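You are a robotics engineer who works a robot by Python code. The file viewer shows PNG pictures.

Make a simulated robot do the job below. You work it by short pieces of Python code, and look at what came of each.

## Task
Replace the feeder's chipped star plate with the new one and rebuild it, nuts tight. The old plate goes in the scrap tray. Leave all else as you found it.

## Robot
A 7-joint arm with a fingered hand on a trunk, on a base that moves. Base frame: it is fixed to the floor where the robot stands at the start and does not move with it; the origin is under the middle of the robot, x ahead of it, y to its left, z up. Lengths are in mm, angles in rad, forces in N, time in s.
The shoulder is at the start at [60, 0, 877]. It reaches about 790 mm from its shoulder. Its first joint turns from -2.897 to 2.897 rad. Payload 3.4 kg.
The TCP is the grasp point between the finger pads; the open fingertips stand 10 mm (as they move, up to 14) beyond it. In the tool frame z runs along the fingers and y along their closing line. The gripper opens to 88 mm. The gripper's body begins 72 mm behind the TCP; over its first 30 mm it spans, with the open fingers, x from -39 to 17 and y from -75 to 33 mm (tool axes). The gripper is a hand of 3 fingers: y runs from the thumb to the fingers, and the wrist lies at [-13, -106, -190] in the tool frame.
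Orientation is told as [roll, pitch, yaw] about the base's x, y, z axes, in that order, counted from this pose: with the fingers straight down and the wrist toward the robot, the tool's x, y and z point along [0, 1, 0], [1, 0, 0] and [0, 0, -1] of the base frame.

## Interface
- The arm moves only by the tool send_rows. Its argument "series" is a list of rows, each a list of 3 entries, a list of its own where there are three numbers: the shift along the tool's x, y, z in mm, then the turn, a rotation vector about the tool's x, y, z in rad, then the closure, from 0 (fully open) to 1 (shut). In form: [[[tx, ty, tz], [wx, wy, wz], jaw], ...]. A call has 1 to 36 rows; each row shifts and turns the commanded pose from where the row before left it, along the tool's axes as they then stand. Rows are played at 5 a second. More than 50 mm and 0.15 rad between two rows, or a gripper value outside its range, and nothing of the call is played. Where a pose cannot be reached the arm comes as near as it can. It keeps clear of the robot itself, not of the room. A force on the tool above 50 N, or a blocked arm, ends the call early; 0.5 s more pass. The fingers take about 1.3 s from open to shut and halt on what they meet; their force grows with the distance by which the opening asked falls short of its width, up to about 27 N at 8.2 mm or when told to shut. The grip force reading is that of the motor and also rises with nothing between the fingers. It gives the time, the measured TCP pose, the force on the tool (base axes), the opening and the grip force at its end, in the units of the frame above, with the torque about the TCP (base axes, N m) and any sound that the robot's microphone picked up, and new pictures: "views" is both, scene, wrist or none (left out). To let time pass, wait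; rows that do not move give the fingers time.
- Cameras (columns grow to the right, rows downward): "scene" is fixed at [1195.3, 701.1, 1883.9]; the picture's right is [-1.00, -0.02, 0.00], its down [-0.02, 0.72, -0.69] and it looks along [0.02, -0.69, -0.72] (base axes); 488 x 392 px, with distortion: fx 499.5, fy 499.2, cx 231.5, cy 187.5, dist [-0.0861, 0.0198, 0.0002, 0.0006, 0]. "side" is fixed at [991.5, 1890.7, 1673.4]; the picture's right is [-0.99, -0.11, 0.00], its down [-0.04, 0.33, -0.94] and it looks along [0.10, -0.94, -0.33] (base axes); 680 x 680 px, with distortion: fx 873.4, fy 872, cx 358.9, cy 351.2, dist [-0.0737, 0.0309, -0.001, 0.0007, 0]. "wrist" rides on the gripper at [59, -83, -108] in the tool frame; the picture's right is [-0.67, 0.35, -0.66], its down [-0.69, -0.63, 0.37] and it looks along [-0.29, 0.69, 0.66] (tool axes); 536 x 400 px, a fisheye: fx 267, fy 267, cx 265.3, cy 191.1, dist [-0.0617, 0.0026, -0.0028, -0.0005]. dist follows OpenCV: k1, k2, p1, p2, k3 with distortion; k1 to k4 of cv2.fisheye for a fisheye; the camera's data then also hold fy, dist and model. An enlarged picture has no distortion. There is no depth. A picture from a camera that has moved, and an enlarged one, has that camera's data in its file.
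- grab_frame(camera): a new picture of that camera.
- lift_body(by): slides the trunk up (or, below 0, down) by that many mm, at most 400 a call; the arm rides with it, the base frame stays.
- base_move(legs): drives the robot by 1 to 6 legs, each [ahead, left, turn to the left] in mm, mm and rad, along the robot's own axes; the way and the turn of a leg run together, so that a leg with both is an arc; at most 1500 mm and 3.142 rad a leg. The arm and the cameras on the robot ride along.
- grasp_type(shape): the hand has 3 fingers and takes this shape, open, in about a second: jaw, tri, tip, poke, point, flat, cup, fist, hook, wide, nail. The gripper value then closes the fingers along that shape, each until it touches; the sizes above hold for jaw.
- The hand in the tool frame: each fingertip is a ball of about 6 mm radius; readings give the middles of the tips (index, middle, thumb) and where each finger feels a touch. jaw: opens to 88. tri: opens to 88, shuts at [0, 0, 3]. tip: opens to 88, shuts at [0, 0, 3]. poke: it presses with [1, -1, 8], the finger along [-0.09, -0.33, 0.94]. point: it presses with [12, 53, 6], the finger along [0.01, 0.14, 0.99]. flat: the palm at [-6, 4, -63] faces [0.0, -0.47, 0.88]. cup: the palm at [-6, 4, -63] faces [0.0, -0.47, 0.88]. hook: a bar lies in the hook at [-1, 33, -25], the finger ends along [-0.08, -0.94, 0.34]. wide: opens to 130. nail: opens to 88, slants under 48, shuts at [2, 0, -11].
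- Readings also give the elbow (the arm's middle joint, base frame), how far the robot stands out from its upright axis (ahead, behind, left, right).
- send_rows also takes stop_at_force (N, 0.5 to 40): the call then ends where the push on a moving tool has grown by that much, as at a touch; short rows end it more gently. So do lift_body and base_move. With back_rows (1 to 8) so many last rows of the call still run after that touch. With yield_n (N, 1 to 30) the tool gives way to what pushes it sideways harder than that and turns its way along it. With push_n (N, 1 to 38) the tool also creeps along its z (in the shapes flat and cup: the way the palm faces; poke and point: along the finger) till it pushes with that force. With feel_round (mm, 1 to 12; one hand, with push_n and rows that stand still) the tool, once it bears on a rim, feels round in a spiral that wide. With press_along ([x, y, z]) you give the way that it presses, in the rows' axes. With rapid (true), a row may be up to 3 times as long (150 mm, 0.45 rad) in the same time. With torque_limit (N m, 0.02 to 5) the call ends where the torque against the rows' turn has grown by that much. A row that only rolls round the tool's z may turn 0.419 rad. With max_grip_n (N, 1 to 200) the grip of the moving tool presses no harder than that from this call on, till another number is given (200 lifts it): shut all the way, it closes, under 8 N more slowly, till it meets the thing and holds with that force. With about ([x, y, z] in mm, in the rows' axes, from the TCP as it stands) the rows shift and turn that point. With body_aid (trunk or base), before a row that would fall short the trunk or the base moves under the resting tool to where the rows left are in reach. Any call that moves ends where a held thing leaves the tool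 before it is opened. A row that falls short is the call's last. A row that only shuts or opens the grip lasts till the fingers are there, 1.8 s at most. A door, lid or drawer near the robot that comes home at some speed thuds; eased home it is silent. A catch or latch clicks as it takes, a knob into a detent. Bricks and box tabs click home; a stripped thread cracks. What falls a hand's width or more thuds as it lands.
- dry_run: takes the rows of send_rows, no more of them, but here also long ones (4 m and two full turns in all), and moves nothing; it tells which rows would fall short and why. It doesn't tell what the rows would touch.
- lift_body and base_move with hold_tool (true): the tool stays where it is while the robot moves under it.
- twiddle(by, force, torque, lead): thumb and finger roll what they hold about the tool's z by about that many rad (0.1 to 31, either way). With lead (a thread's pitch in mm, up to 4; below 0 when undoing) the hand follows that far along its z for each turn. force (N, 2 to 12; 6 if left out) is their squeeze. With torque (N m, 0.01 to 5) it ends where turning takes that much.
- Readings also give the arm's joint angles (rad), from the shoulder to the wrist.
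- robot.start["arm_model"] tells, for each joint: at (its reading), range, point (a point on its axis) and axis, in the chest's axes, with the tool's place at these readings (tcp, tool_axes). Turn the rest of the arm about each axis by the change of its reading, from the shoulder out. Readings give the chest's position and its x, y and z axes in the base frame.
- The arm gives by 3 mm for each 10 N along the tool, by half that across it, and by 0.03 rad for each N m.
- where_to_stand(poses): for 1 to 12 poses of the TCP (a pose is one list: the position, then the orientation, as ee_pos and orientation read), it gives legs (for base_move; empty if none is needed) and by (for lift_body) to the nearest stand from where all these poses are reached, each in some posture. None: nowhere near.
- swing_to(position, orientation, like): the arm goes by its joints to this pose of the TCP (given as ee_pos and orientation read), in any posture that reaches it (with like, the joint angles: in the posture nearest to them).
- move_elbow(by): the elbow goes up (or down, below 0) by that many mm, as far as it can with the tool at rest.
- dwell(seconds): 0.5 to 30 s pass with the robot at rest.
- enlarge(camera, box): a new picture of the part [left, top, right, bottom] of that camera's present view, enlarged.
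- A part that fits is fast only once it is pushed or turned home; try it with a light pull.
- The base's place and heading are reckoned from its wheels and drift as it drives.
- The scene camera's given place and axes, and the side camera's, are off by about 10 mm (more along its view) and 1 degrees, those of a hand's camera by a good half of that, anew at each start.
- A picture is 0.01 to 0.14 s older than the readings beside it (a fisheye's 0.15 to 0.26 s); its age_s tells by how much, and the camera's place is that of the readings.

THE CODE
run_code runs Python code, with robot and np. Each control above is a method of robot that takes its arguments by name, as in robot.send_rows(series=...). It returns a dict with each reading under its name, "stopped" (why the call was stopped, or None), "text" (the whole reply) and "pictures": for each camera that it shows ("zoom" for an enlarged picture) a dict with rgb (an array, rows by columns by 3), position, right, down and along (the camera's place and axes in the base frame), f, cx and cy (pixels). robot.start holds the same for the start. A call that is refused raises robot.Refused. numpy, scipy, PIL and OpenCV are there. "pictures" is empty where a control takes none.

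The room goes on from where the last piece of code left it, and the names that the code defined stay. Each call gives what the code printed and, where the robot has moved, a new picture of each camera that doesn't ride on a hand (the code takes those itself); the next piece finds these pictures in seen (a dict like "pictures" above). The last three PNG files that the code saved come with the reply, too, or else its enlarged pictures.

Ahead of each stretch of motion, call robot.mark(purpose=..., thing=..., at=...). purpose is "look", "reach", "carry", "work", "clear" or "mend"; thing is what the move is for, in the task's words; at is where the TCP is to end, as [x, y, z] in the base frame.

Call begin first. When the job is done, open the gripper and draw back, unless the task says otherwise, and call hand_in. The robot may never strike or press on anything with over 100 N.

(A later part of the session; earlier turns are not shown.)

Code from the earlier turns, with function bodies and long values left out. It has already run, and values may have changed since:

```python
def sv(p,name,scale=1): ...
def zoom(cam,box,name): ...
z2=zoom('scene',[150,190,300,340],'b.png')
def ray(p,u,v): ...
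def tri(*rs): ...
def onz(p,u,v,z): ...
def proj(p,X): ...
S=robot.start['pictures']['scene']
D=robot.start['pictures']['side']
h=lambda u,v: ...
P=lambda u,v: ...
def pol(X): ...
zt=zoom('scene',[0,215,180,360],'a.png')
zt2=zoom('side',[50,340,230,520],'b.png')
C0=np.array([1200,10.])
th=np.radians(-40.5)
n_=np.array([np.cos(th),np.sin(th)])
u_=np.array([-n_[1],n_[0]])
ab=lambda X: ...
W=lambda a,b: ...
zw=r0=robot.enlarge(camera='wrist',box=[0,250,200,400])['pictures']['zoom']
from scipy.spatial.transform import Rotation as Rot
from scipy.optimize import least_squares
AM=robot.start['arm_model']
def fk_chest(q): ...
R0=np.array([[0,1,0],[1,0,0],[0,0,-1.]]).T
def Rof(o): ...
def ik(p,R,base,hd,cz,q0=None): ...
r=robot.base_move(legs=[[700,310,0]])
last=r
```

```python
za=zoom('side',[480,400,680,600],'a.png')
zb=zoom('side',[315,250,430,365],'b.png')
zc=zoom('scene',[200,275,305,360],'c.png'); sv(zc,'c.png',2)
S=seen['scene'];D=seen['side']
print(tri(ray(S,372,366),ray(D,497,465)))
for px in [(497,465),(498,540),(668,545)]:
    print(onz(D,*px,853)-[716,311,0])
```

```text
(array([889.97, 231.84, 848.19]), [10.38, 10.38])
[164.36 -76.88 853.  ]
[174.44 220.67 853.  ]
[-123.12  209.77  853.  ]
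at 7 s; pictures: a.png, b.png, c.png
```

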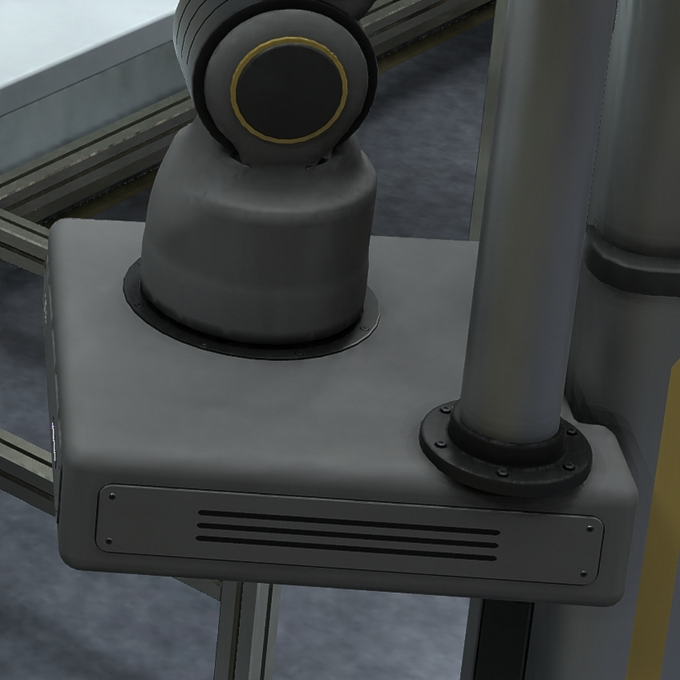

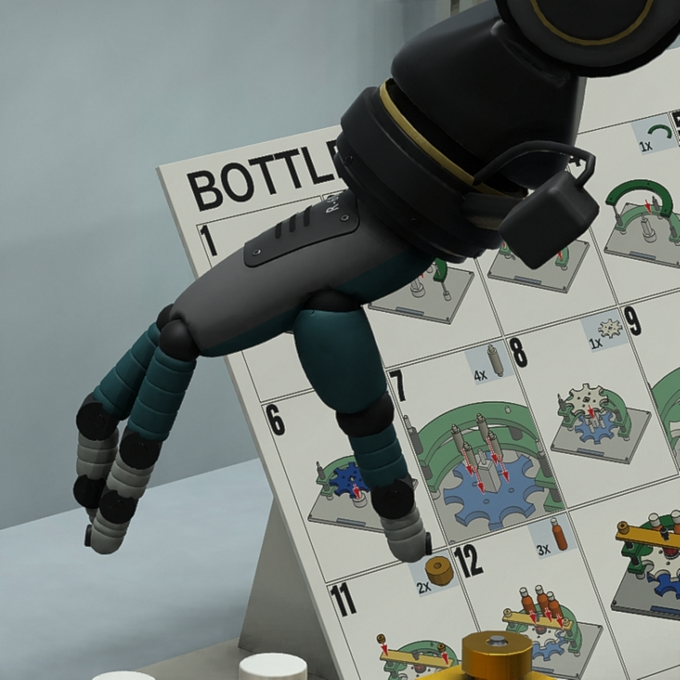

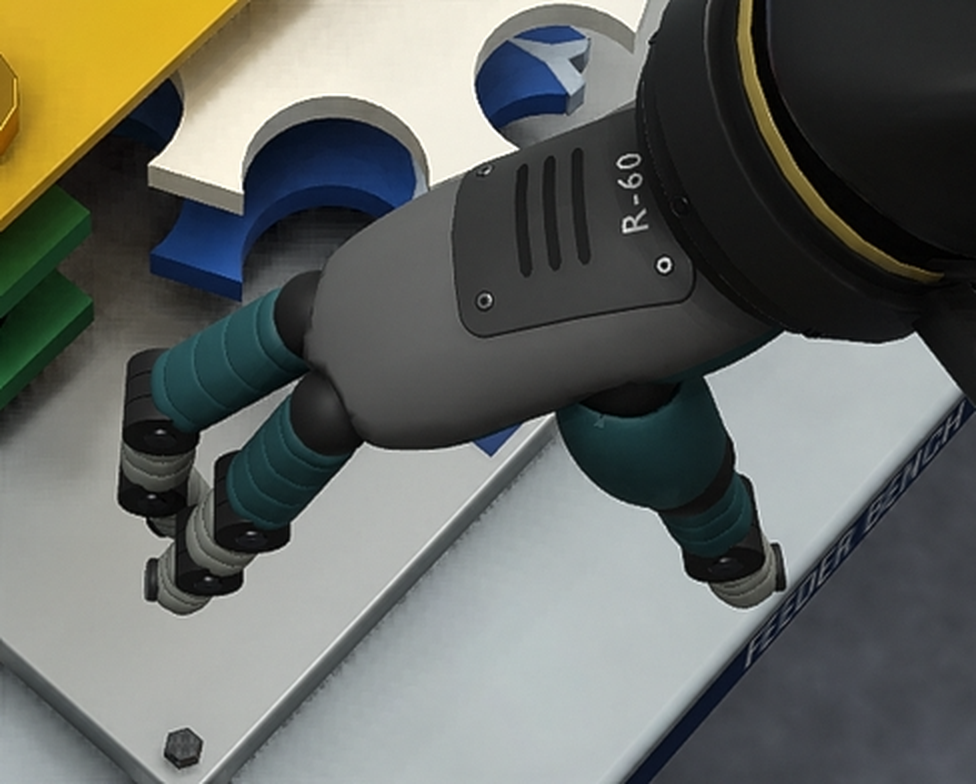

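```python
import time
def pose(r): return np.array(r['ee_pos'],float),Rof(r['orientation'])
p,R=pose(last)
tips=[p+R@np.array(t) for t in last['fingertips']];print(tips)
print(tri(ray(zb,107,538),ray(zc,*h(184,587))),tri(ray(zb,407,541),ray(zc,*h(745,578))))
hd=th+np.pi/2;base=W(140,-312);print(base,hd)
for nm,(a,b,z,yaw) in {'c':(0,0,860,0),'c2':(0,0,1020,0),'nutR':(-130,0,960,-.3),'nutL':(130,0,960,0),'nutL2':(130,0,960,-.5),'b':(0,86,1080,0),'new':(133,306,850,-.7),'new2':(133,342,880,-.7),'new3':(133,342,880,-.3),'new4':(133,306,850,-.3),'tray':(365,345,830,-.45),'pk':(300,90,830,0),'pk2':(230,-40,830,0.3),'pkR':(-260,-60,830,-1.)}.items():
    print(nm,[(ik([*W(a,b),z],Rof([0,0,yaw]),base,hd,cz,np.array([1.6,0,0,1.6,0,1,0]))) for cz in (1006,)])
```

```text
[array([1221.18,  317.84, 1138.54]), array([1222.15,  304.04, 1138.27]), array([1122.5 ,  312.75, 1140.05])]
(array([1216.59,  324.08, 1143.43]), [6.86, 6.86]) (array([1118.49,  320.46, 1144.08]), [5.97, 5.97])
[1053.68  319.08] 0.8639379797371931
c [(array([ 2.43,  0.34, -0.  ,  1.99,  0.81,  0.98, -2.09]), np.float64(2.2139981031288305e-13))]
c2 [(array([ 2.43,  0.1 , -0.  ,  1.75,  0.67,  1.35, -1.74]), np.float64(3.5985988570272185e-13))]
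nutR [(array([ 2.62,  0.43, -0.  ,  1.51,  0.69,  1.22, -1.71]), np.float64(1.097125784184186e-11))]
nutL [(array([ 2.13, -0.16, -0.  ,  2.23,  0.75,  1.  , -1.66]), np.float64(6.45950737952996e-13))]
nutL2 [(array([ 2.03, -0.35, -0.  ,  2.4 ,  0.65,  0.66, -1.1 ]), np.float64(7.715177833773549e-12))]
b [(array([ 2.28,  0.33, -0.  ,  1.26,  0.64,  1.46, -1.46]), np.float64(4.657972744901983e-13))]
new [(array([ 1.73,  0.89,  0.  ,  1.13,  0.21,  0.49, -0.32]), np.float64(1.9519318169025024e-13))]
new2 [(array([ 1.72,  1.05, -0.  ,  0.74,  0.14,  0.71, -0.23]), np.float64(2.558694780080551e-12))]
new3 [(array([ 1.78,  1.33, -0.05,  0.24,  0.46,  1.05, -0.73]), np.float64(1.7370684057651724))]
new4 [(array([ 1.8 ,  0.99,  0.  ,  0.95,  0.56,  0.74, -0.96]), np.float64(2.082840560595289e-13))]
tray [(array([ 1.35,  1.29,  0.  ,  0.47,  0.03,  0.73, -0.05]), np.float64(4.598418802369395e-13))]
pk [(array([ 1.51,  0.31,  0.  ,  2.17,  1.27,  0.39, -1.79]), np.float64(1.8459616068380975e-13))]
pk2 [(array([ 1.86,  0.03,  0.  ,  2.55,  1.12,  0.7 , -2.23]), np.float64(2.109855796835504e-13))]
pkR [(array([ 2.82,  0.72, -0.  ,  1.5 ,  0.86,  0.71, -1.57]), np.float64(3.9088304379578335e-13))]
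at 7 s; pictures: none, as the robot has not moved
```

```python
from scipy.spatial.transform import Slerp
LOG=[]
JAW=[0.0]
def upd(r,show=True):
    global last
    last=r;LOG.append({k:v for k,v in r.items() if k!='pictures'})
    if show:
        print('t',r['time'],'pos',r['ee_pos'],'ori',r['orientation'],'F',r['ft_force'],'M',r.get('moment'),'w',r['gripper_width'],'gf',r['gripper_force'],'stop',r['stopped'])
        known=('time','ee_pos','orientation','ft_force','moment','gripper_width','gripper_force','shape','elbow','trunk travel','robot x','stands out','chest axes','chest position','joint angles','fingertips')
        ex=[l for l in r['text'].split('\n') if not l.startswith(known)]
        if ex: print('   ',' | '.join(ex))
    return r
def rows_from(poses,start=None):
    p,R=pose(last) if start is None else start
    rows=[]
    for p2,R2,j in poses:
        rows.append([[float(x) for x in R.T@(p2-p)],[float(x) for x in Rot.from_matrix(R.T@R2).as_rotvec()],float(np.clip(j,0,1))]);p,R=p2,R2
    return rows
def plan(wps,v=45,w=0.13,rad=35,acc=16,vend=6,start=None):
    # wps: (pos, R or yaw or None, jaw or None); rounded corners, eased speed
    p,R=pose(last) if start is None else start
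    Ps=[p];Rs=[R];Js=[JAW[0]]
    for wp in wps:
        wp=list(wp)+[None]*(3-len(wp))
        Ps.append(np.array(wp[0],float));Rr=wp[1]
        Rs.append(Rs[-1] if Rr is None else (Rof([0,0,Rr]) if np.isscalar(Rr) else Rr));Js.append(Js[-1] if wp[2] is None else wp[2])
    n=len(Ps)-1;L=[np.linalg.norm(Ps[i+1]-Ps[i]) for i in range(n)]
    lin=lambda t:(lambda i:Ps[i]+(Ps[i+1]-Ps[i])*(t-i))(min(int(t),n-1))
    T=np.linspace(0,n,400*n+1);X=np.array([lin(t) for t in T])
    for i in range(1,n):
        d=min(rad,L[i-1]*.5,L[i]*.5)
        if d<1e-3: continue
        t0,t1=i-d/L[i-1],i+d/L[i];A,B=lin(t0),lin(t1);m=(T>t0)&(T<t1)
        s=np.where(T[m]<i,.5*(T[m]-t0)/(i-t0),.5+.5*(T[m]-i)/(t1-i))[:,None]
        X[m]=(1-s)**2*A+2*s*(1-s)*Ps[i]+s*s*B
    sl=Slerp(np.arange(n+1),Rot.from_matrix(np.array(Rs)));RR=sl(T)
    ds=np.maximum(np.linalg.norm(np.diff(X,axis=0),axis=1),(RR[:-1].inv()*RR[1:]).magnitude()*v/w)+1e-9
    Sx=np.r_[0,np.cumsum(ds)];tot=Sx[-1]
    sp=np.minimum(v,np.minimum(np.sqrt(36+2*acc*Sx),np.sqrt(vend**2+2*acc*.7*(tot-Sx))))
    tt=np.r_[0,np.cumsum(ds/(.5*(sp[1:]+sp[:-1])))];N=max(1,int(np.ceil(tt[-1])))
    ti=np.interp(np.arange(1,N+1)*tt[-1]/N,tt,T);ti=np.clip(ti,0,n)
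    return [(np.array([np.interp(t,T,X[:,k]) for k in range(3)]),sl(t).as_matrix(),np.interp(t,np.arange(n+1),Js)) for t in ti]
def send(rows,show=True,**kw):
    for i in range(0,len(rows),36):
        r=robot.send_rows(series=rows[i:i+36],**kw);JAW[0]=rows[i:i+36][-1][2]
        upd(r,show)
        if r['stopped']: break
    return r
def go(wps,check=True,show=True,pk={},**kw):
    rows=rows_from(plan(wps,**pk))
    if check:
        d=robot.dry_run(series=rows[:36])
        if 'short' in d['text'] and not any(s in d['text'] for s in ('no row','No row','none')): print('DRY:',d['text']); return None
    return send(rows,show,**kw)
rows=rows_from(plan([([1262,60,1100],-0.3)]))
print(robot.dry_run(series=rows))
```

```text
{'stopped': None, 'text': 'every row is in reach\nfingertips at the last pose, as now bent (base frame): [[1312.0, 50.0, 1098.0], [1309.0, 36.0, 1097.0], [1216.0, 74.0, 1099.0]]', 'every row is in reach': '', 'fingertips at the last pose, as now bent (base frame)': [[1312.0, 50.0, 1098.0], [1309.0, 36.0, 1097.0], [1216.0, 74.0, 1099.0]], 'pictures': {}}
at 7 s; pictures: scene, side
```

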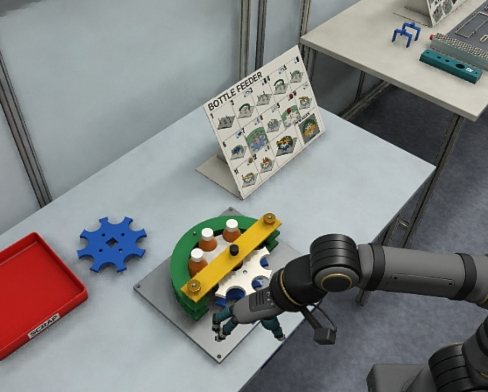

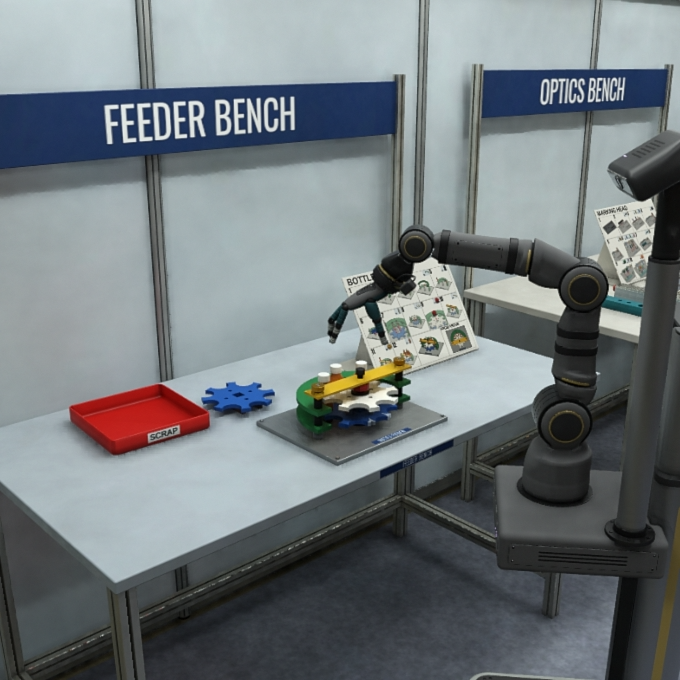

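```python
def go(wps,check=True,show=True,pk={},**kw):
    rows=rows_from(plan(wps,**pk))
    if check:
        d=robot.dry_run(series=rows[:36])
        if 'every row is in reach' not in d['text']: raise Exception('DRY: '+d['text'])
    return send(rows,show,**kw)
robot.mark(purpose="reach",thing="left bottle",at=[1275,30,1100])
upd(robot.lift_body(by=55),False)
go([([1275,30,1100],-0.3)])
x,y,h0=last['robot x, y, heading']
tgt=W(135,-312-70)+np.array([4,-7]);dth=hd-h0
d=Rot.from_euler('z',-h0-dth/2).as_matrix()[:2,:2]@(tgt-np.array([x,y]))*(dth/2)/np.sin(dth/2)
print(tgt,d,dth)
r=upd(robot.base_move(legs=[[float(d[0]),float(d[1]),float(dth)]],hold_tool=True));print(r['text'])
print(ab(r['robot x, y, heading']))
```

```text
t 10.9 pos [1274.8, 27.8, 1101.1] ori [0.002, 0.003, -0.303] F [0.0, 0.4, 0.4] M [-0.02, 0.02, 0.03] w 87.5 gf 0.1 stop None
    joints allow a turn about the tool's z of: [1.222, -0.698]
[1001.2   353.74] [285.66 -83.  ] 0.8619379797371931
t 18.4 pos [1275.9, 25.0, 1099.9] ori [0.006, -0.001, -0.307] F [0.1, 0.7, 0.0] M [0.0, 0.04, 0.02] w 87.5 gf 0.1 stop None
time: 18.4
ee_pos: [1275.9, 25.0, 1099.9]
orientation: [0.006, -0.001, -0.307]
ft_force: [0.1, 0.7, 0.0]
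moment: [0.0, 0.04, 0.02]
gripper_width: 87.5
gripper_force: 0.1
shape: jaw
fingertips: [[4.9, 48.7, 2.3], [-8.9, 49.6, 2.6], [0.3, -50.0, 0.7]]
joint angles: [1.302, 0.199, -0.895, 1.627, 0.778, 1.119, -1.246]
elbow: [1099.3, 348.6, 1312.1]
trunk travel left (down, up): [-534.0, 56.0]
robot x, y, heading: [1004.7, 360.3, 0.859]
stands out: [279.0, 277.0, 276.0, 487.0]
chest position: [1005.7, 358.1, 1060.8]
chest axes: [[0.6521, 0.7581, 0.0012], [-0.7581, 0.6521, 0.0001], [-0.0008, -0.001, 1.0]]
[ 139.53 -376.01]
at 18 s; pictures: scene, side
```

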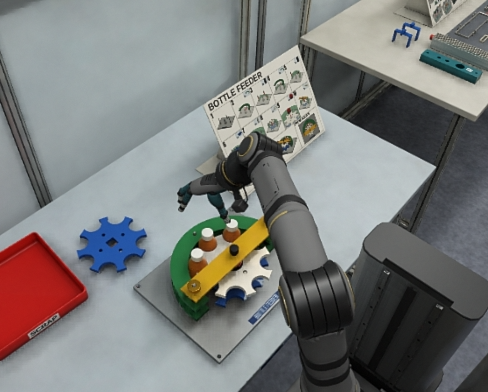

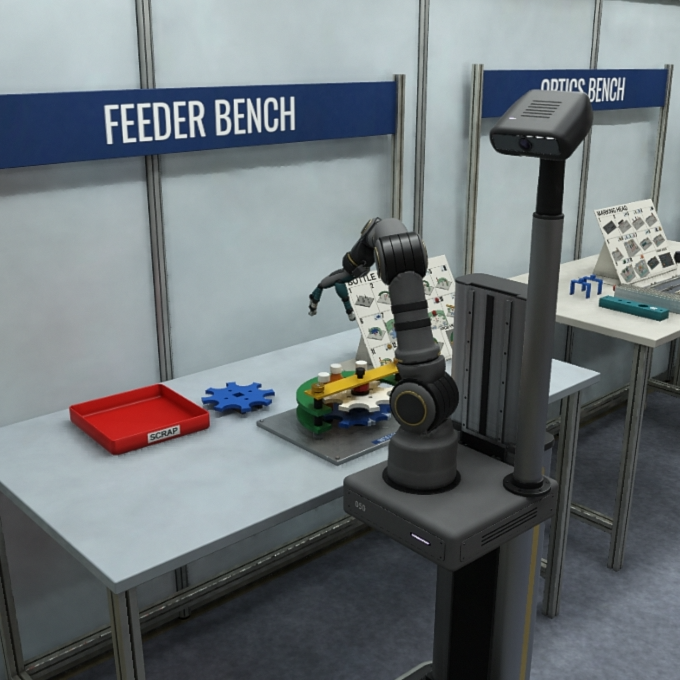

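```python
S=seen['scene'];D=seen['side']
za=zoom('side',[440,255,560,375],'a.png')
zb=zoom('scene',[350,205,488,330],'b.png')
print(tri(ray(S,364,243),ray(D,456,277)))
for z in (1200,1230,1260):
  print(z,[ab(onz(S,*px,z))-ab(last['robot x, y, heading']) for px in [(364,243),(383,222),(478,318)]])
w1=robot.grab_frame(camera='wrist')['pictures']['wrist'];sv(w1,'c.png',2)
```

```text
(array([ 985.4 ,  201.33, 1242.87]), [5.81, 5.81])
1200 [array([-162.01,  103.04]), array([-225.95,  102.27]), array([-153.63, -109.66])]
1230 [array([-138.11,   95.17]), array([-199.24,   94.43]), array([-130.1, -108.2])]
1260 [array([-114.2,   87.3]), array([-172.53,   86.6 ]), array([-106.56, -106.74])]
at 18 s; pictures: a.png, b.png, c.png
```

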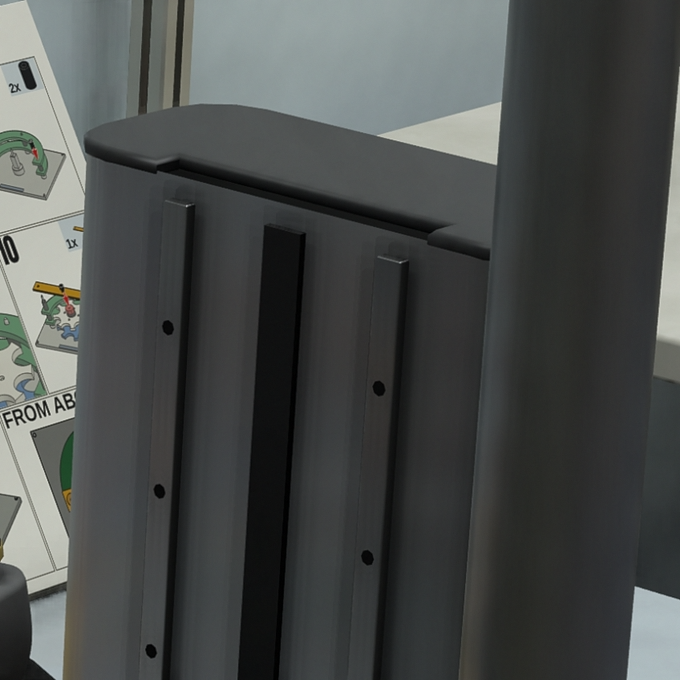

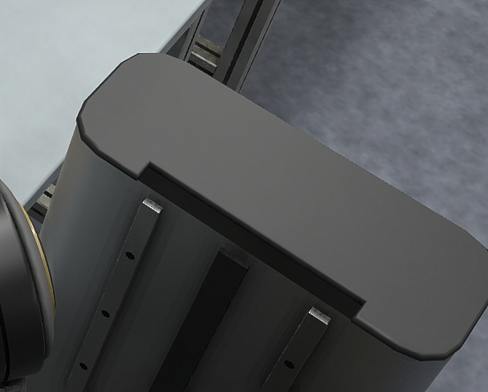

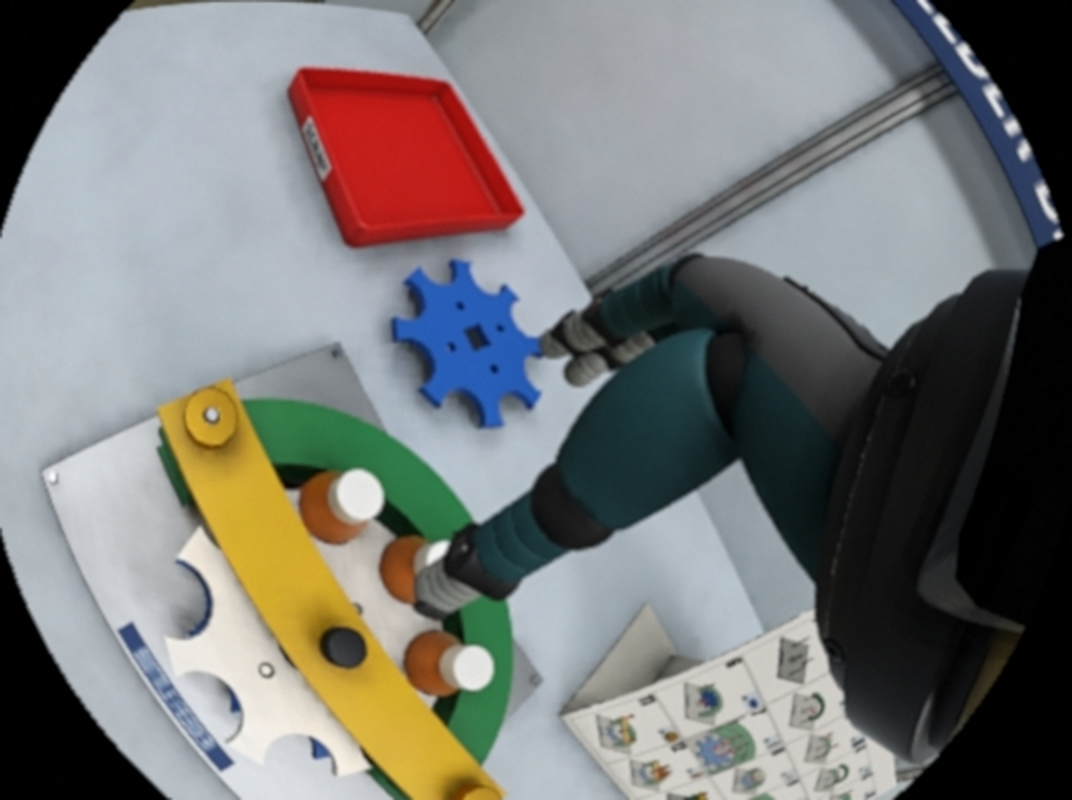

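```python
p,R=pose(last)
tips=[p+R@np.array(t) for t in last['fingertips']];print(tips)
def zat(cam,X,half=None,name=None,scale=1):
    P_=robot.start['pictures'][cam] if cam!='wrist' else robot.grab_frame(camera='wrist')['pictures']['wrist']
    u,v=proj(P_,X)[0];H,Wd=P_['rgb'].shape[:2]
    if half is None: half={'scene':41,'side':56,'wrist':45}[cam]
    hv=half*392/488 if cam=='scene' else half
    box=[int(round(max(0,u-half))),int(round(max(0,v-hv))),int(round(min(Wd,u+half))),int(round(min(H,v+hv)))]
    z=robot.enlarge(camera=cam,box=box)['pictures']['zoom']
    if name: sv(z,name,scale)
    return z
za=zat('side',p,name='a.png');zb=zat('scene',p,name='b.png',scale=2)
print(proj(za,tips),proj(zb,tips)*2+.5)
```

```text
[array([1323.81,   14.97, 1097.68]), array([1320.5 ,    1.54, 1097.3 ]), array([1228.33,   40.4 , 1099.15])]
[[217.51 332.58]
 [232.19 323.56]
 [461.59 356.68]] [[220.07 347.36]
 [246.07 292.45]
 [754.56 461.19]]
at 18 s; pictures: a.png, b.png
```

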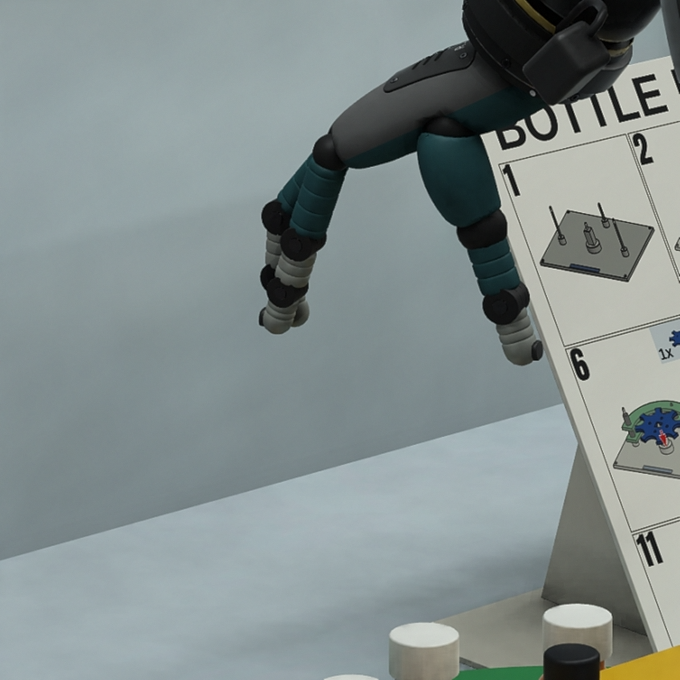

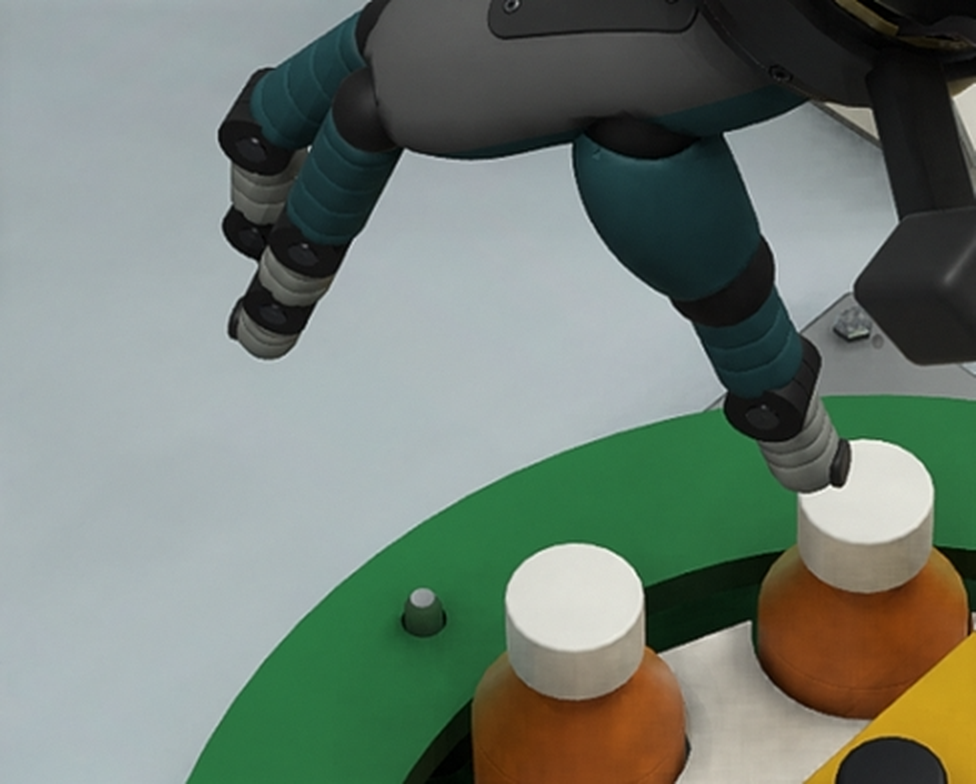

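```python
Xi=tri(ray(za,277,319),ray(zb,*h(267,331)));Xt=tri(ray(za,520,348),ray(zb,*h(806,461)));print(Xi,Xt)
off=(np.array(tips[0])+tips[2]-Xi[0]-Xt[0])/2;print('reckoned - camera',off)
x,y,h0=last['robot x, y, heading']
print('now in table frame',ab(np.array([x,y])-off[:2]))
hd=0.69
tgt=W(138,-312)+off[:2];dth=hd-h0
d=Rot.from_euler('z',-h0-dth/2).as_matrix()[:2,:2]@(tgt-np.array([x,y]))*(dth/2)/np.sin(dth/2)
print(tgt,d,dth)
assert np.linalg.norm(d)<95
r=upd(robot.base_move(legs=[[float(d[0]),float(d[1]),float(dth)]],hold_tool=True));print(r['text'])
print(ab(np.array(r['robot x, y, heading'][:2])-off[:2]))
```

```text
(array([1308.17,   14.92, 1103.41]), [6.87, 6.87]) (array([1212.97,   41.77, 1102.74]), [6.41, 6.41])
reckoned - camera [15.5  -0.66 -4.66]
now in table frame [ 129.97 -388.22]
[1067.88  316.9 ] [ 14.82 -75.29] -0.16900000000000004
t 20.6 pos [1276.7, 25.6, 1099.9] ori [0.002, -0.007, -0.305] F [0.1, 0.0, 0.6] M [-0.02, -0.03, 0.01] w 87.5 gf 0.1 stop None
time: 20.6
ee_pos: [1276.7, 25.6, 1099.9]
orientation: [0.002, -0.007, -0.305]
ft_force: [0.1, 0.0, 0.6]
moment: [-0.02, -0.03, 0.01]
gripper_width: 87.5
gripper_force: 0.1
shape: jaw
fingertips: [[4.9, 48.7, 2.3], [-8.9, 49.6, 2.6], [0.3, -50.0, 0.7]]
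joint angles: [1.187, -0.188, -0.808, 1.915, 0.473, 1.04, -1.189]
elbow: [1083.6, 346.4, 1319.9]
trunk travel left (down, up): [-534.0, 56.0]
robot x, y, heading: [1070.7, 316.4, 0.691]
stands out: [272.0, 274.0, 280.0, 417.0]
chest position: [1068.4, 315.4, 1059.8]
chest axes: [[0.7699, 0.6382, 0.0012], [-0.6382, 0.7699, -0.0004], [-0.0012, -0.0005, 1.0]]
[ 139.45 -309.53]
at 21 s; pictures: scene, side
```

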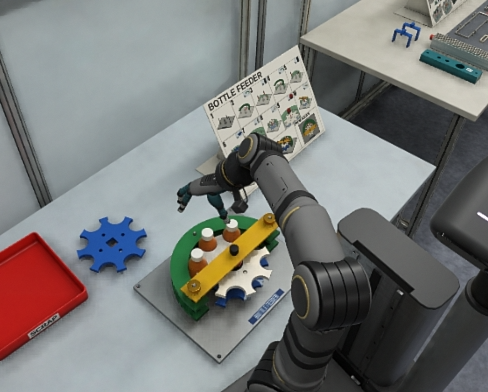

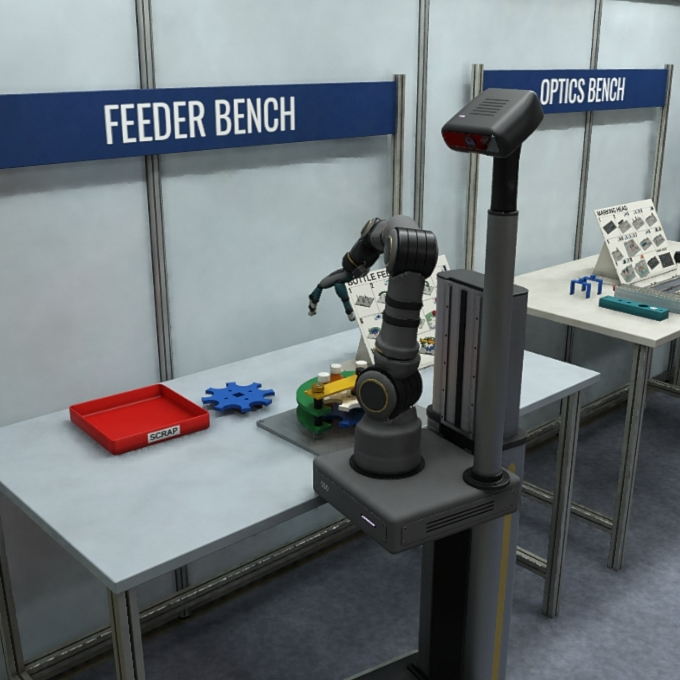

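```python
PA=pose(last);tipsA=np.array(last['fingertips'])
wA1=zoom('wrist',[10,160,210,360],'a.png');sv(wA1,'a.png',2)
wA2=zoom('wrist',[100,240,280,400],'b.png');sv(wA2,'b.png',2)
wA3=zoom('wrist',[185,120,285,220],'c.png');sv(wA3,'c.png',2)
print({k:v for k,v in wA1.items() if k!='rgb'},wA1['rgb'].shape,wA2['rgb'].shape)
```

```text
{'position': array([1213.1,  108.4, 1206.5]), 'right': array([ 0.13, -0.74,  0.66]), 'down': array([-0.81, -0.46, -0.37]), 'along': array([ 0.58, -0.48, -0.66]), 'f': 228.4, 'cx': 489.6, 'cy': 46.1, 'age_s': 0.169} (536, 536, 3) (536, 536, 3)
at 21 s; pictures: a.png, b.png, c.png
```

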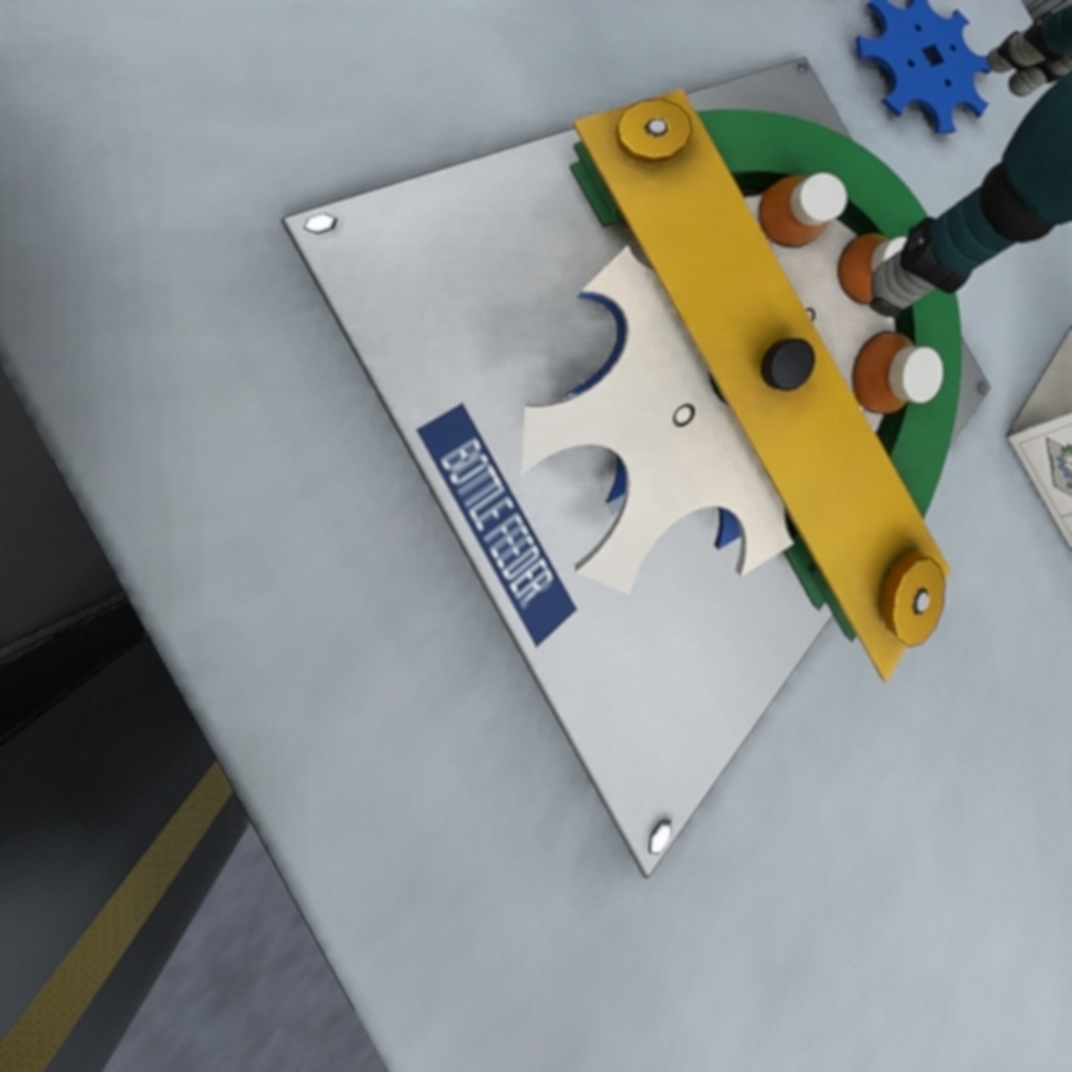

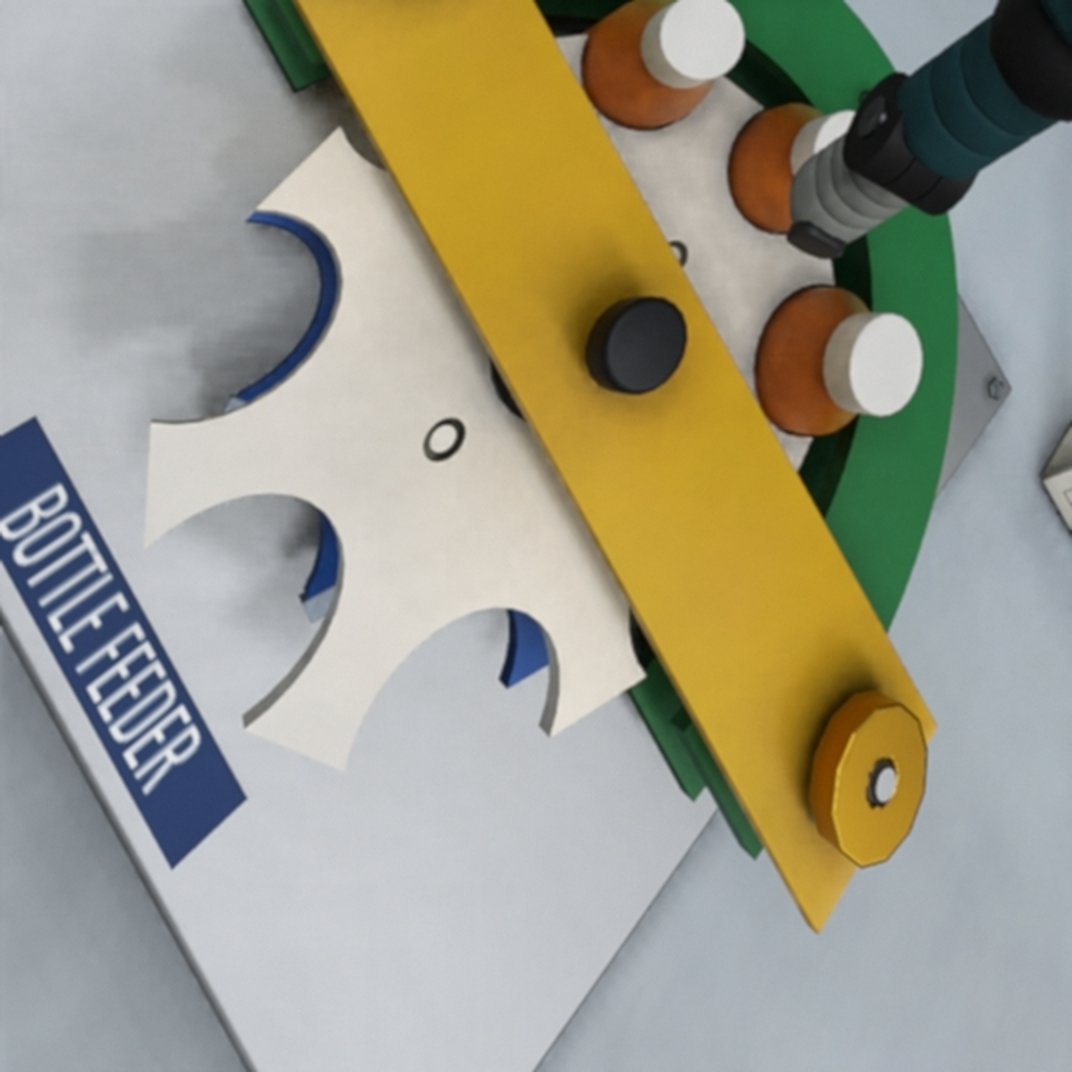

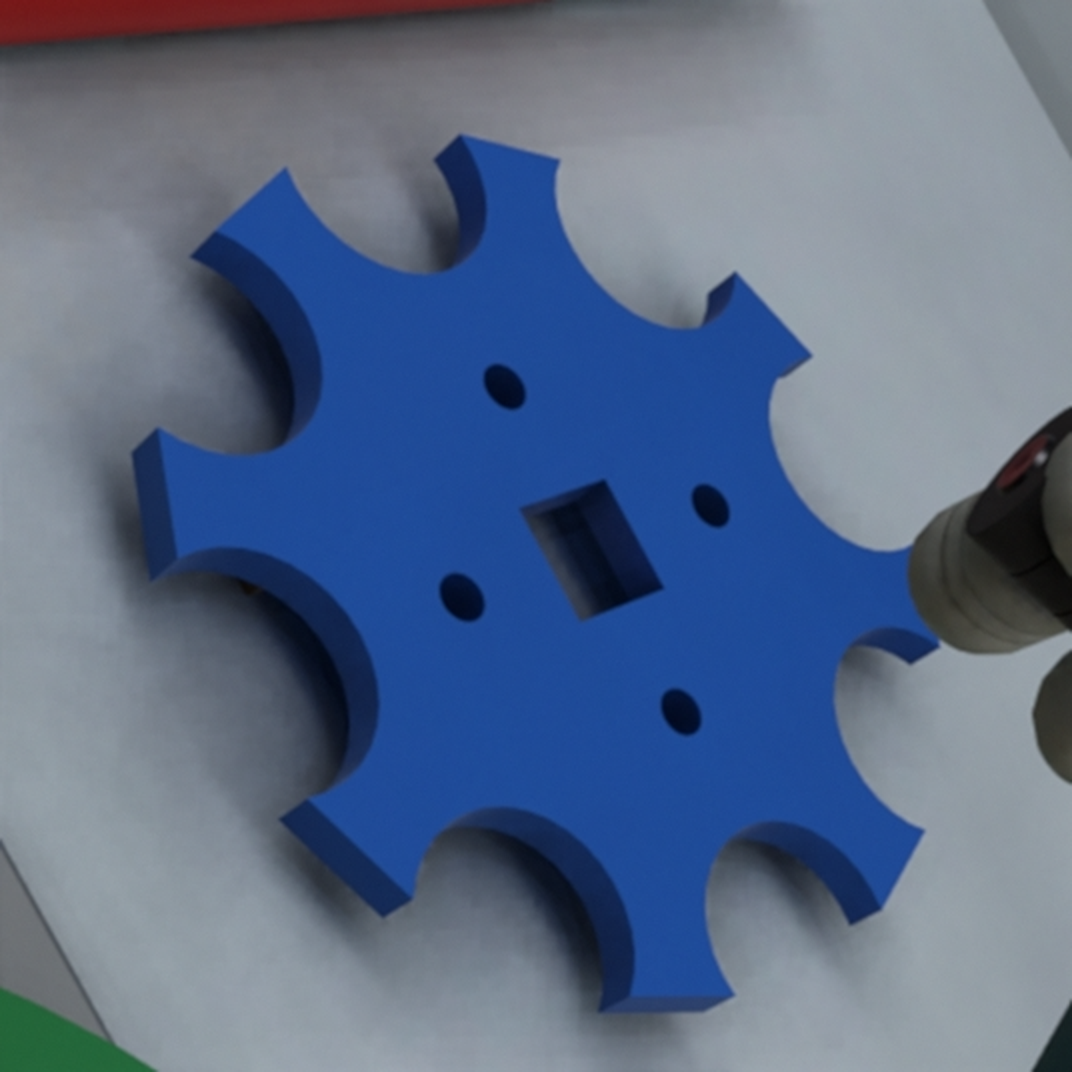

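```python
p,R=PA
zaA=zat('side',p+[0,0,40],name='a.png',scale=2);zbA=zat('scene',p+[0,0,40],name='b.png',scale=2)
sv(z2,'c.png',2)
```

```text
at 21 s; pictures: a.png, b.png, c.png
```

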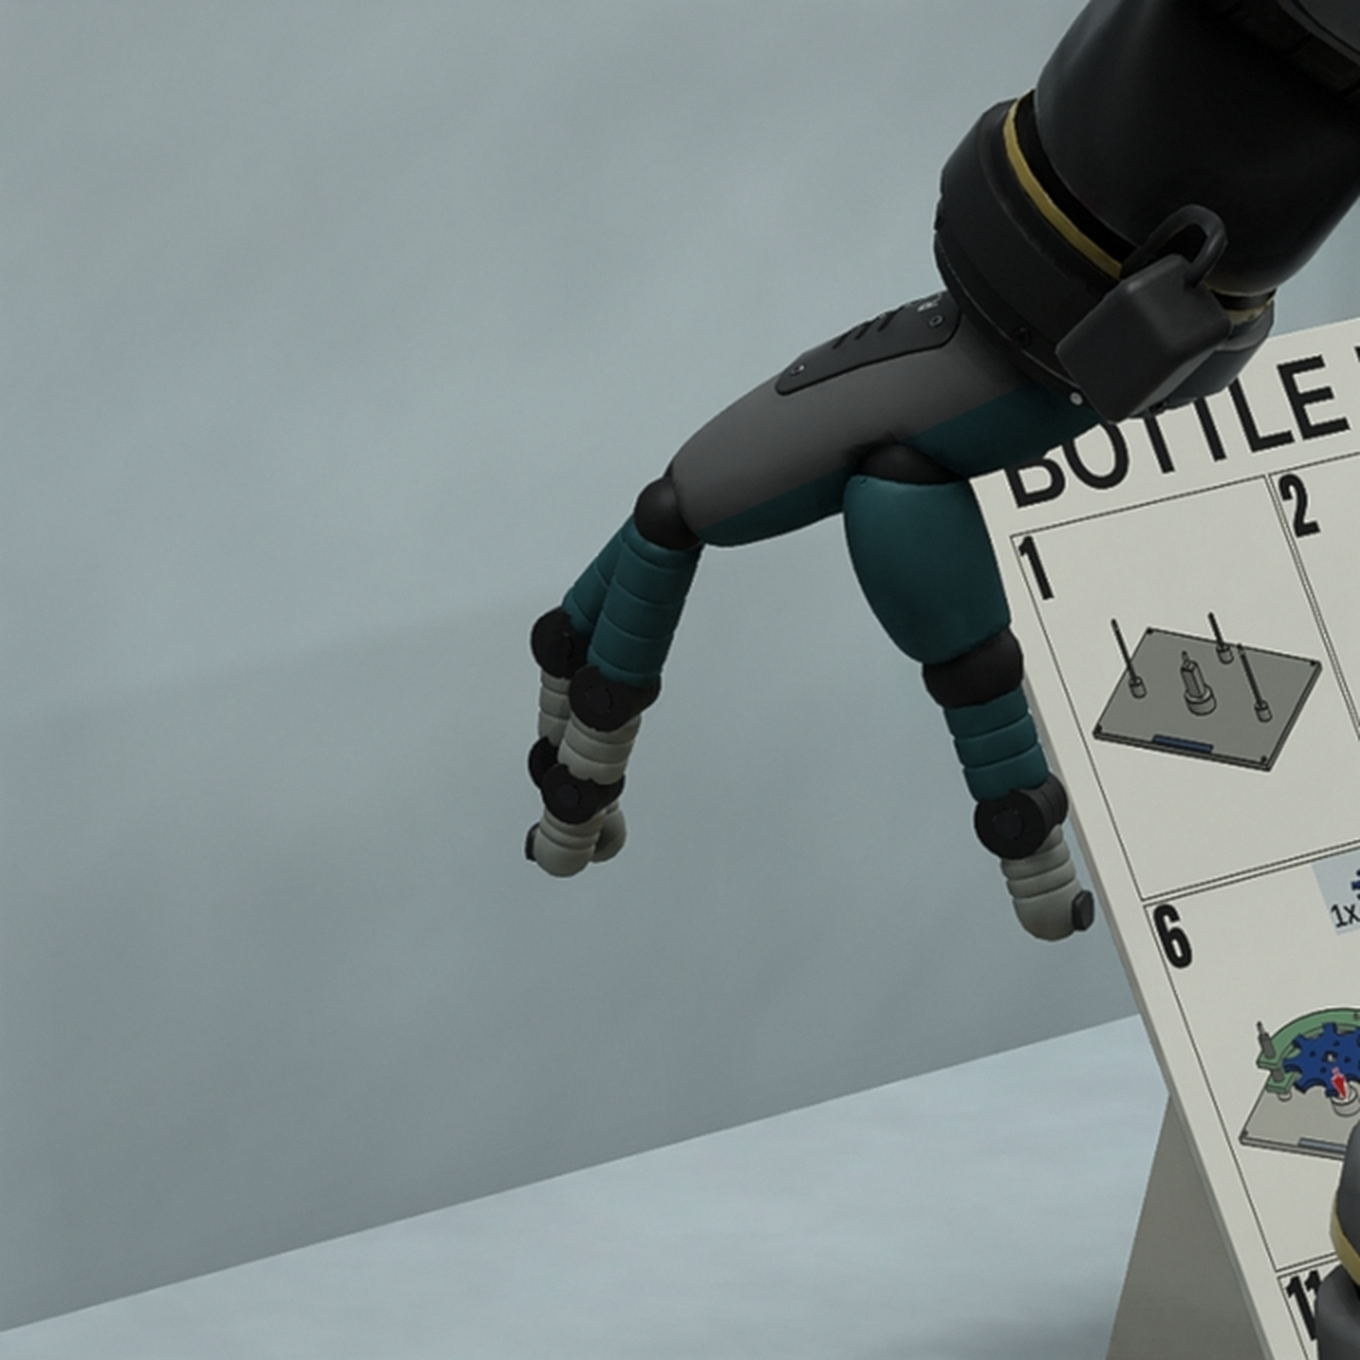

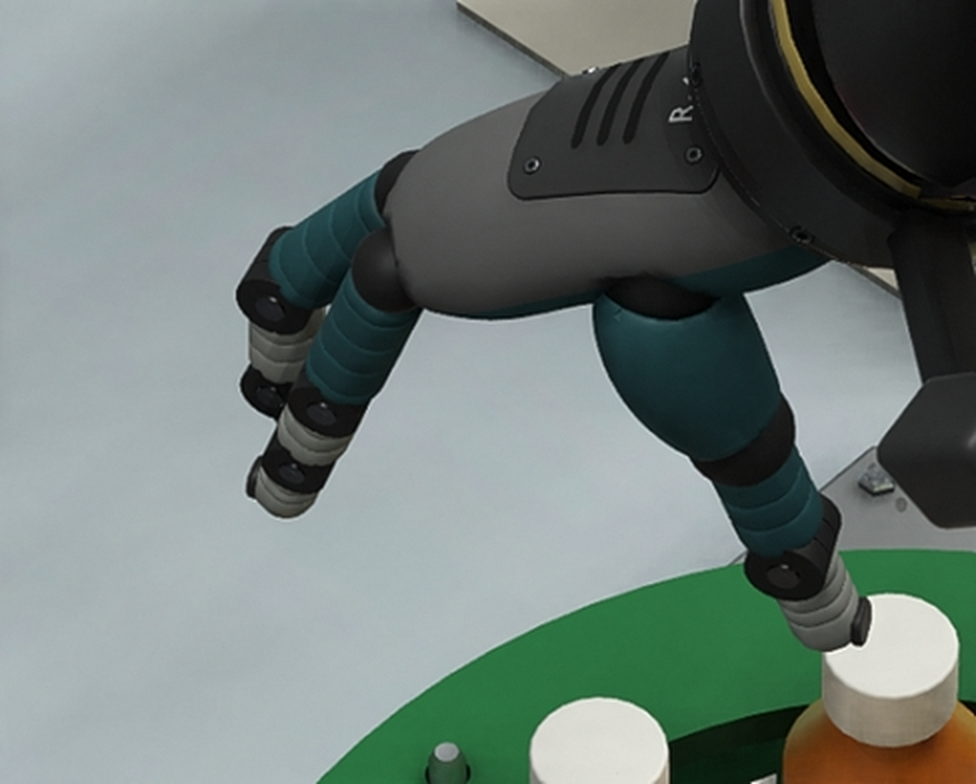

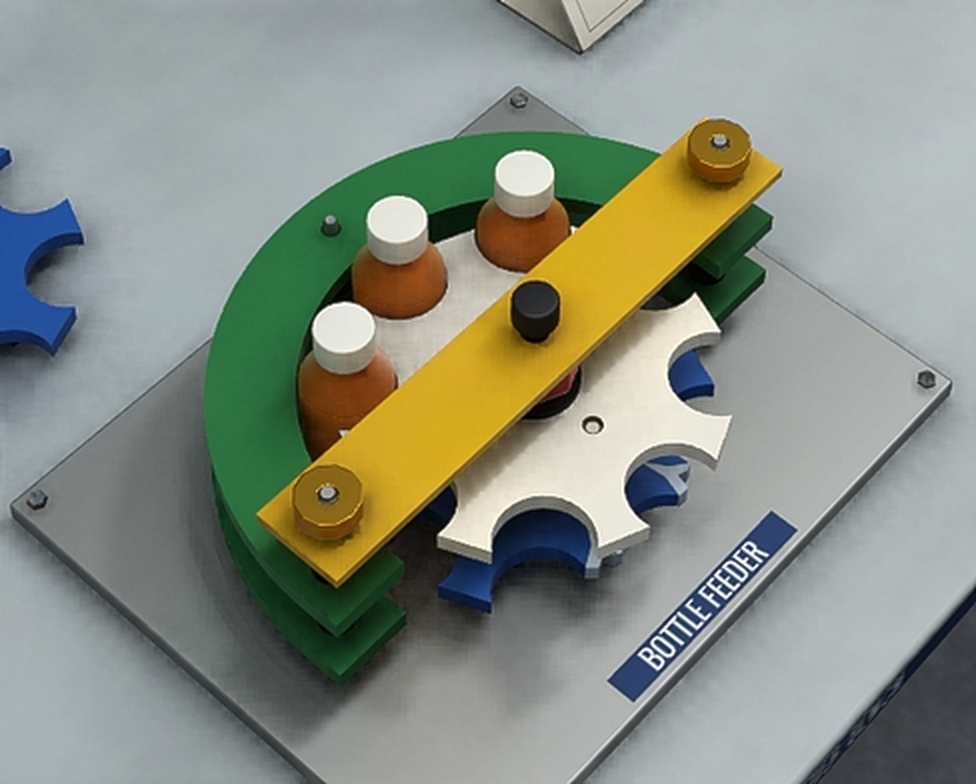

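```python
p,R=PA
wA4=zat('wrist',p+R@tipsA[0],half=33,name='a.png',scale=2)
wA5=zat('wrist',p+R@tipsA[2],half=33,name='b.png',scale=2)
print(proj(wA4,[p+R@t for t in tipsA])*2+.5,proj(wA5,[p+R@t for t in tipsA])*2+.5,wA4['f'],wA5['f'])
```

```text
[[ 524.29  545.6 ]
 [ 719.32  743.39]
 [-394.59 2760.71]] [[ 1264.58 -1196.59]
 [ 1411.07 -1048.03]
 [  574.41   467.19]] 1999.6 1501.9
at 21 s; pictures: a.png, b.png
```

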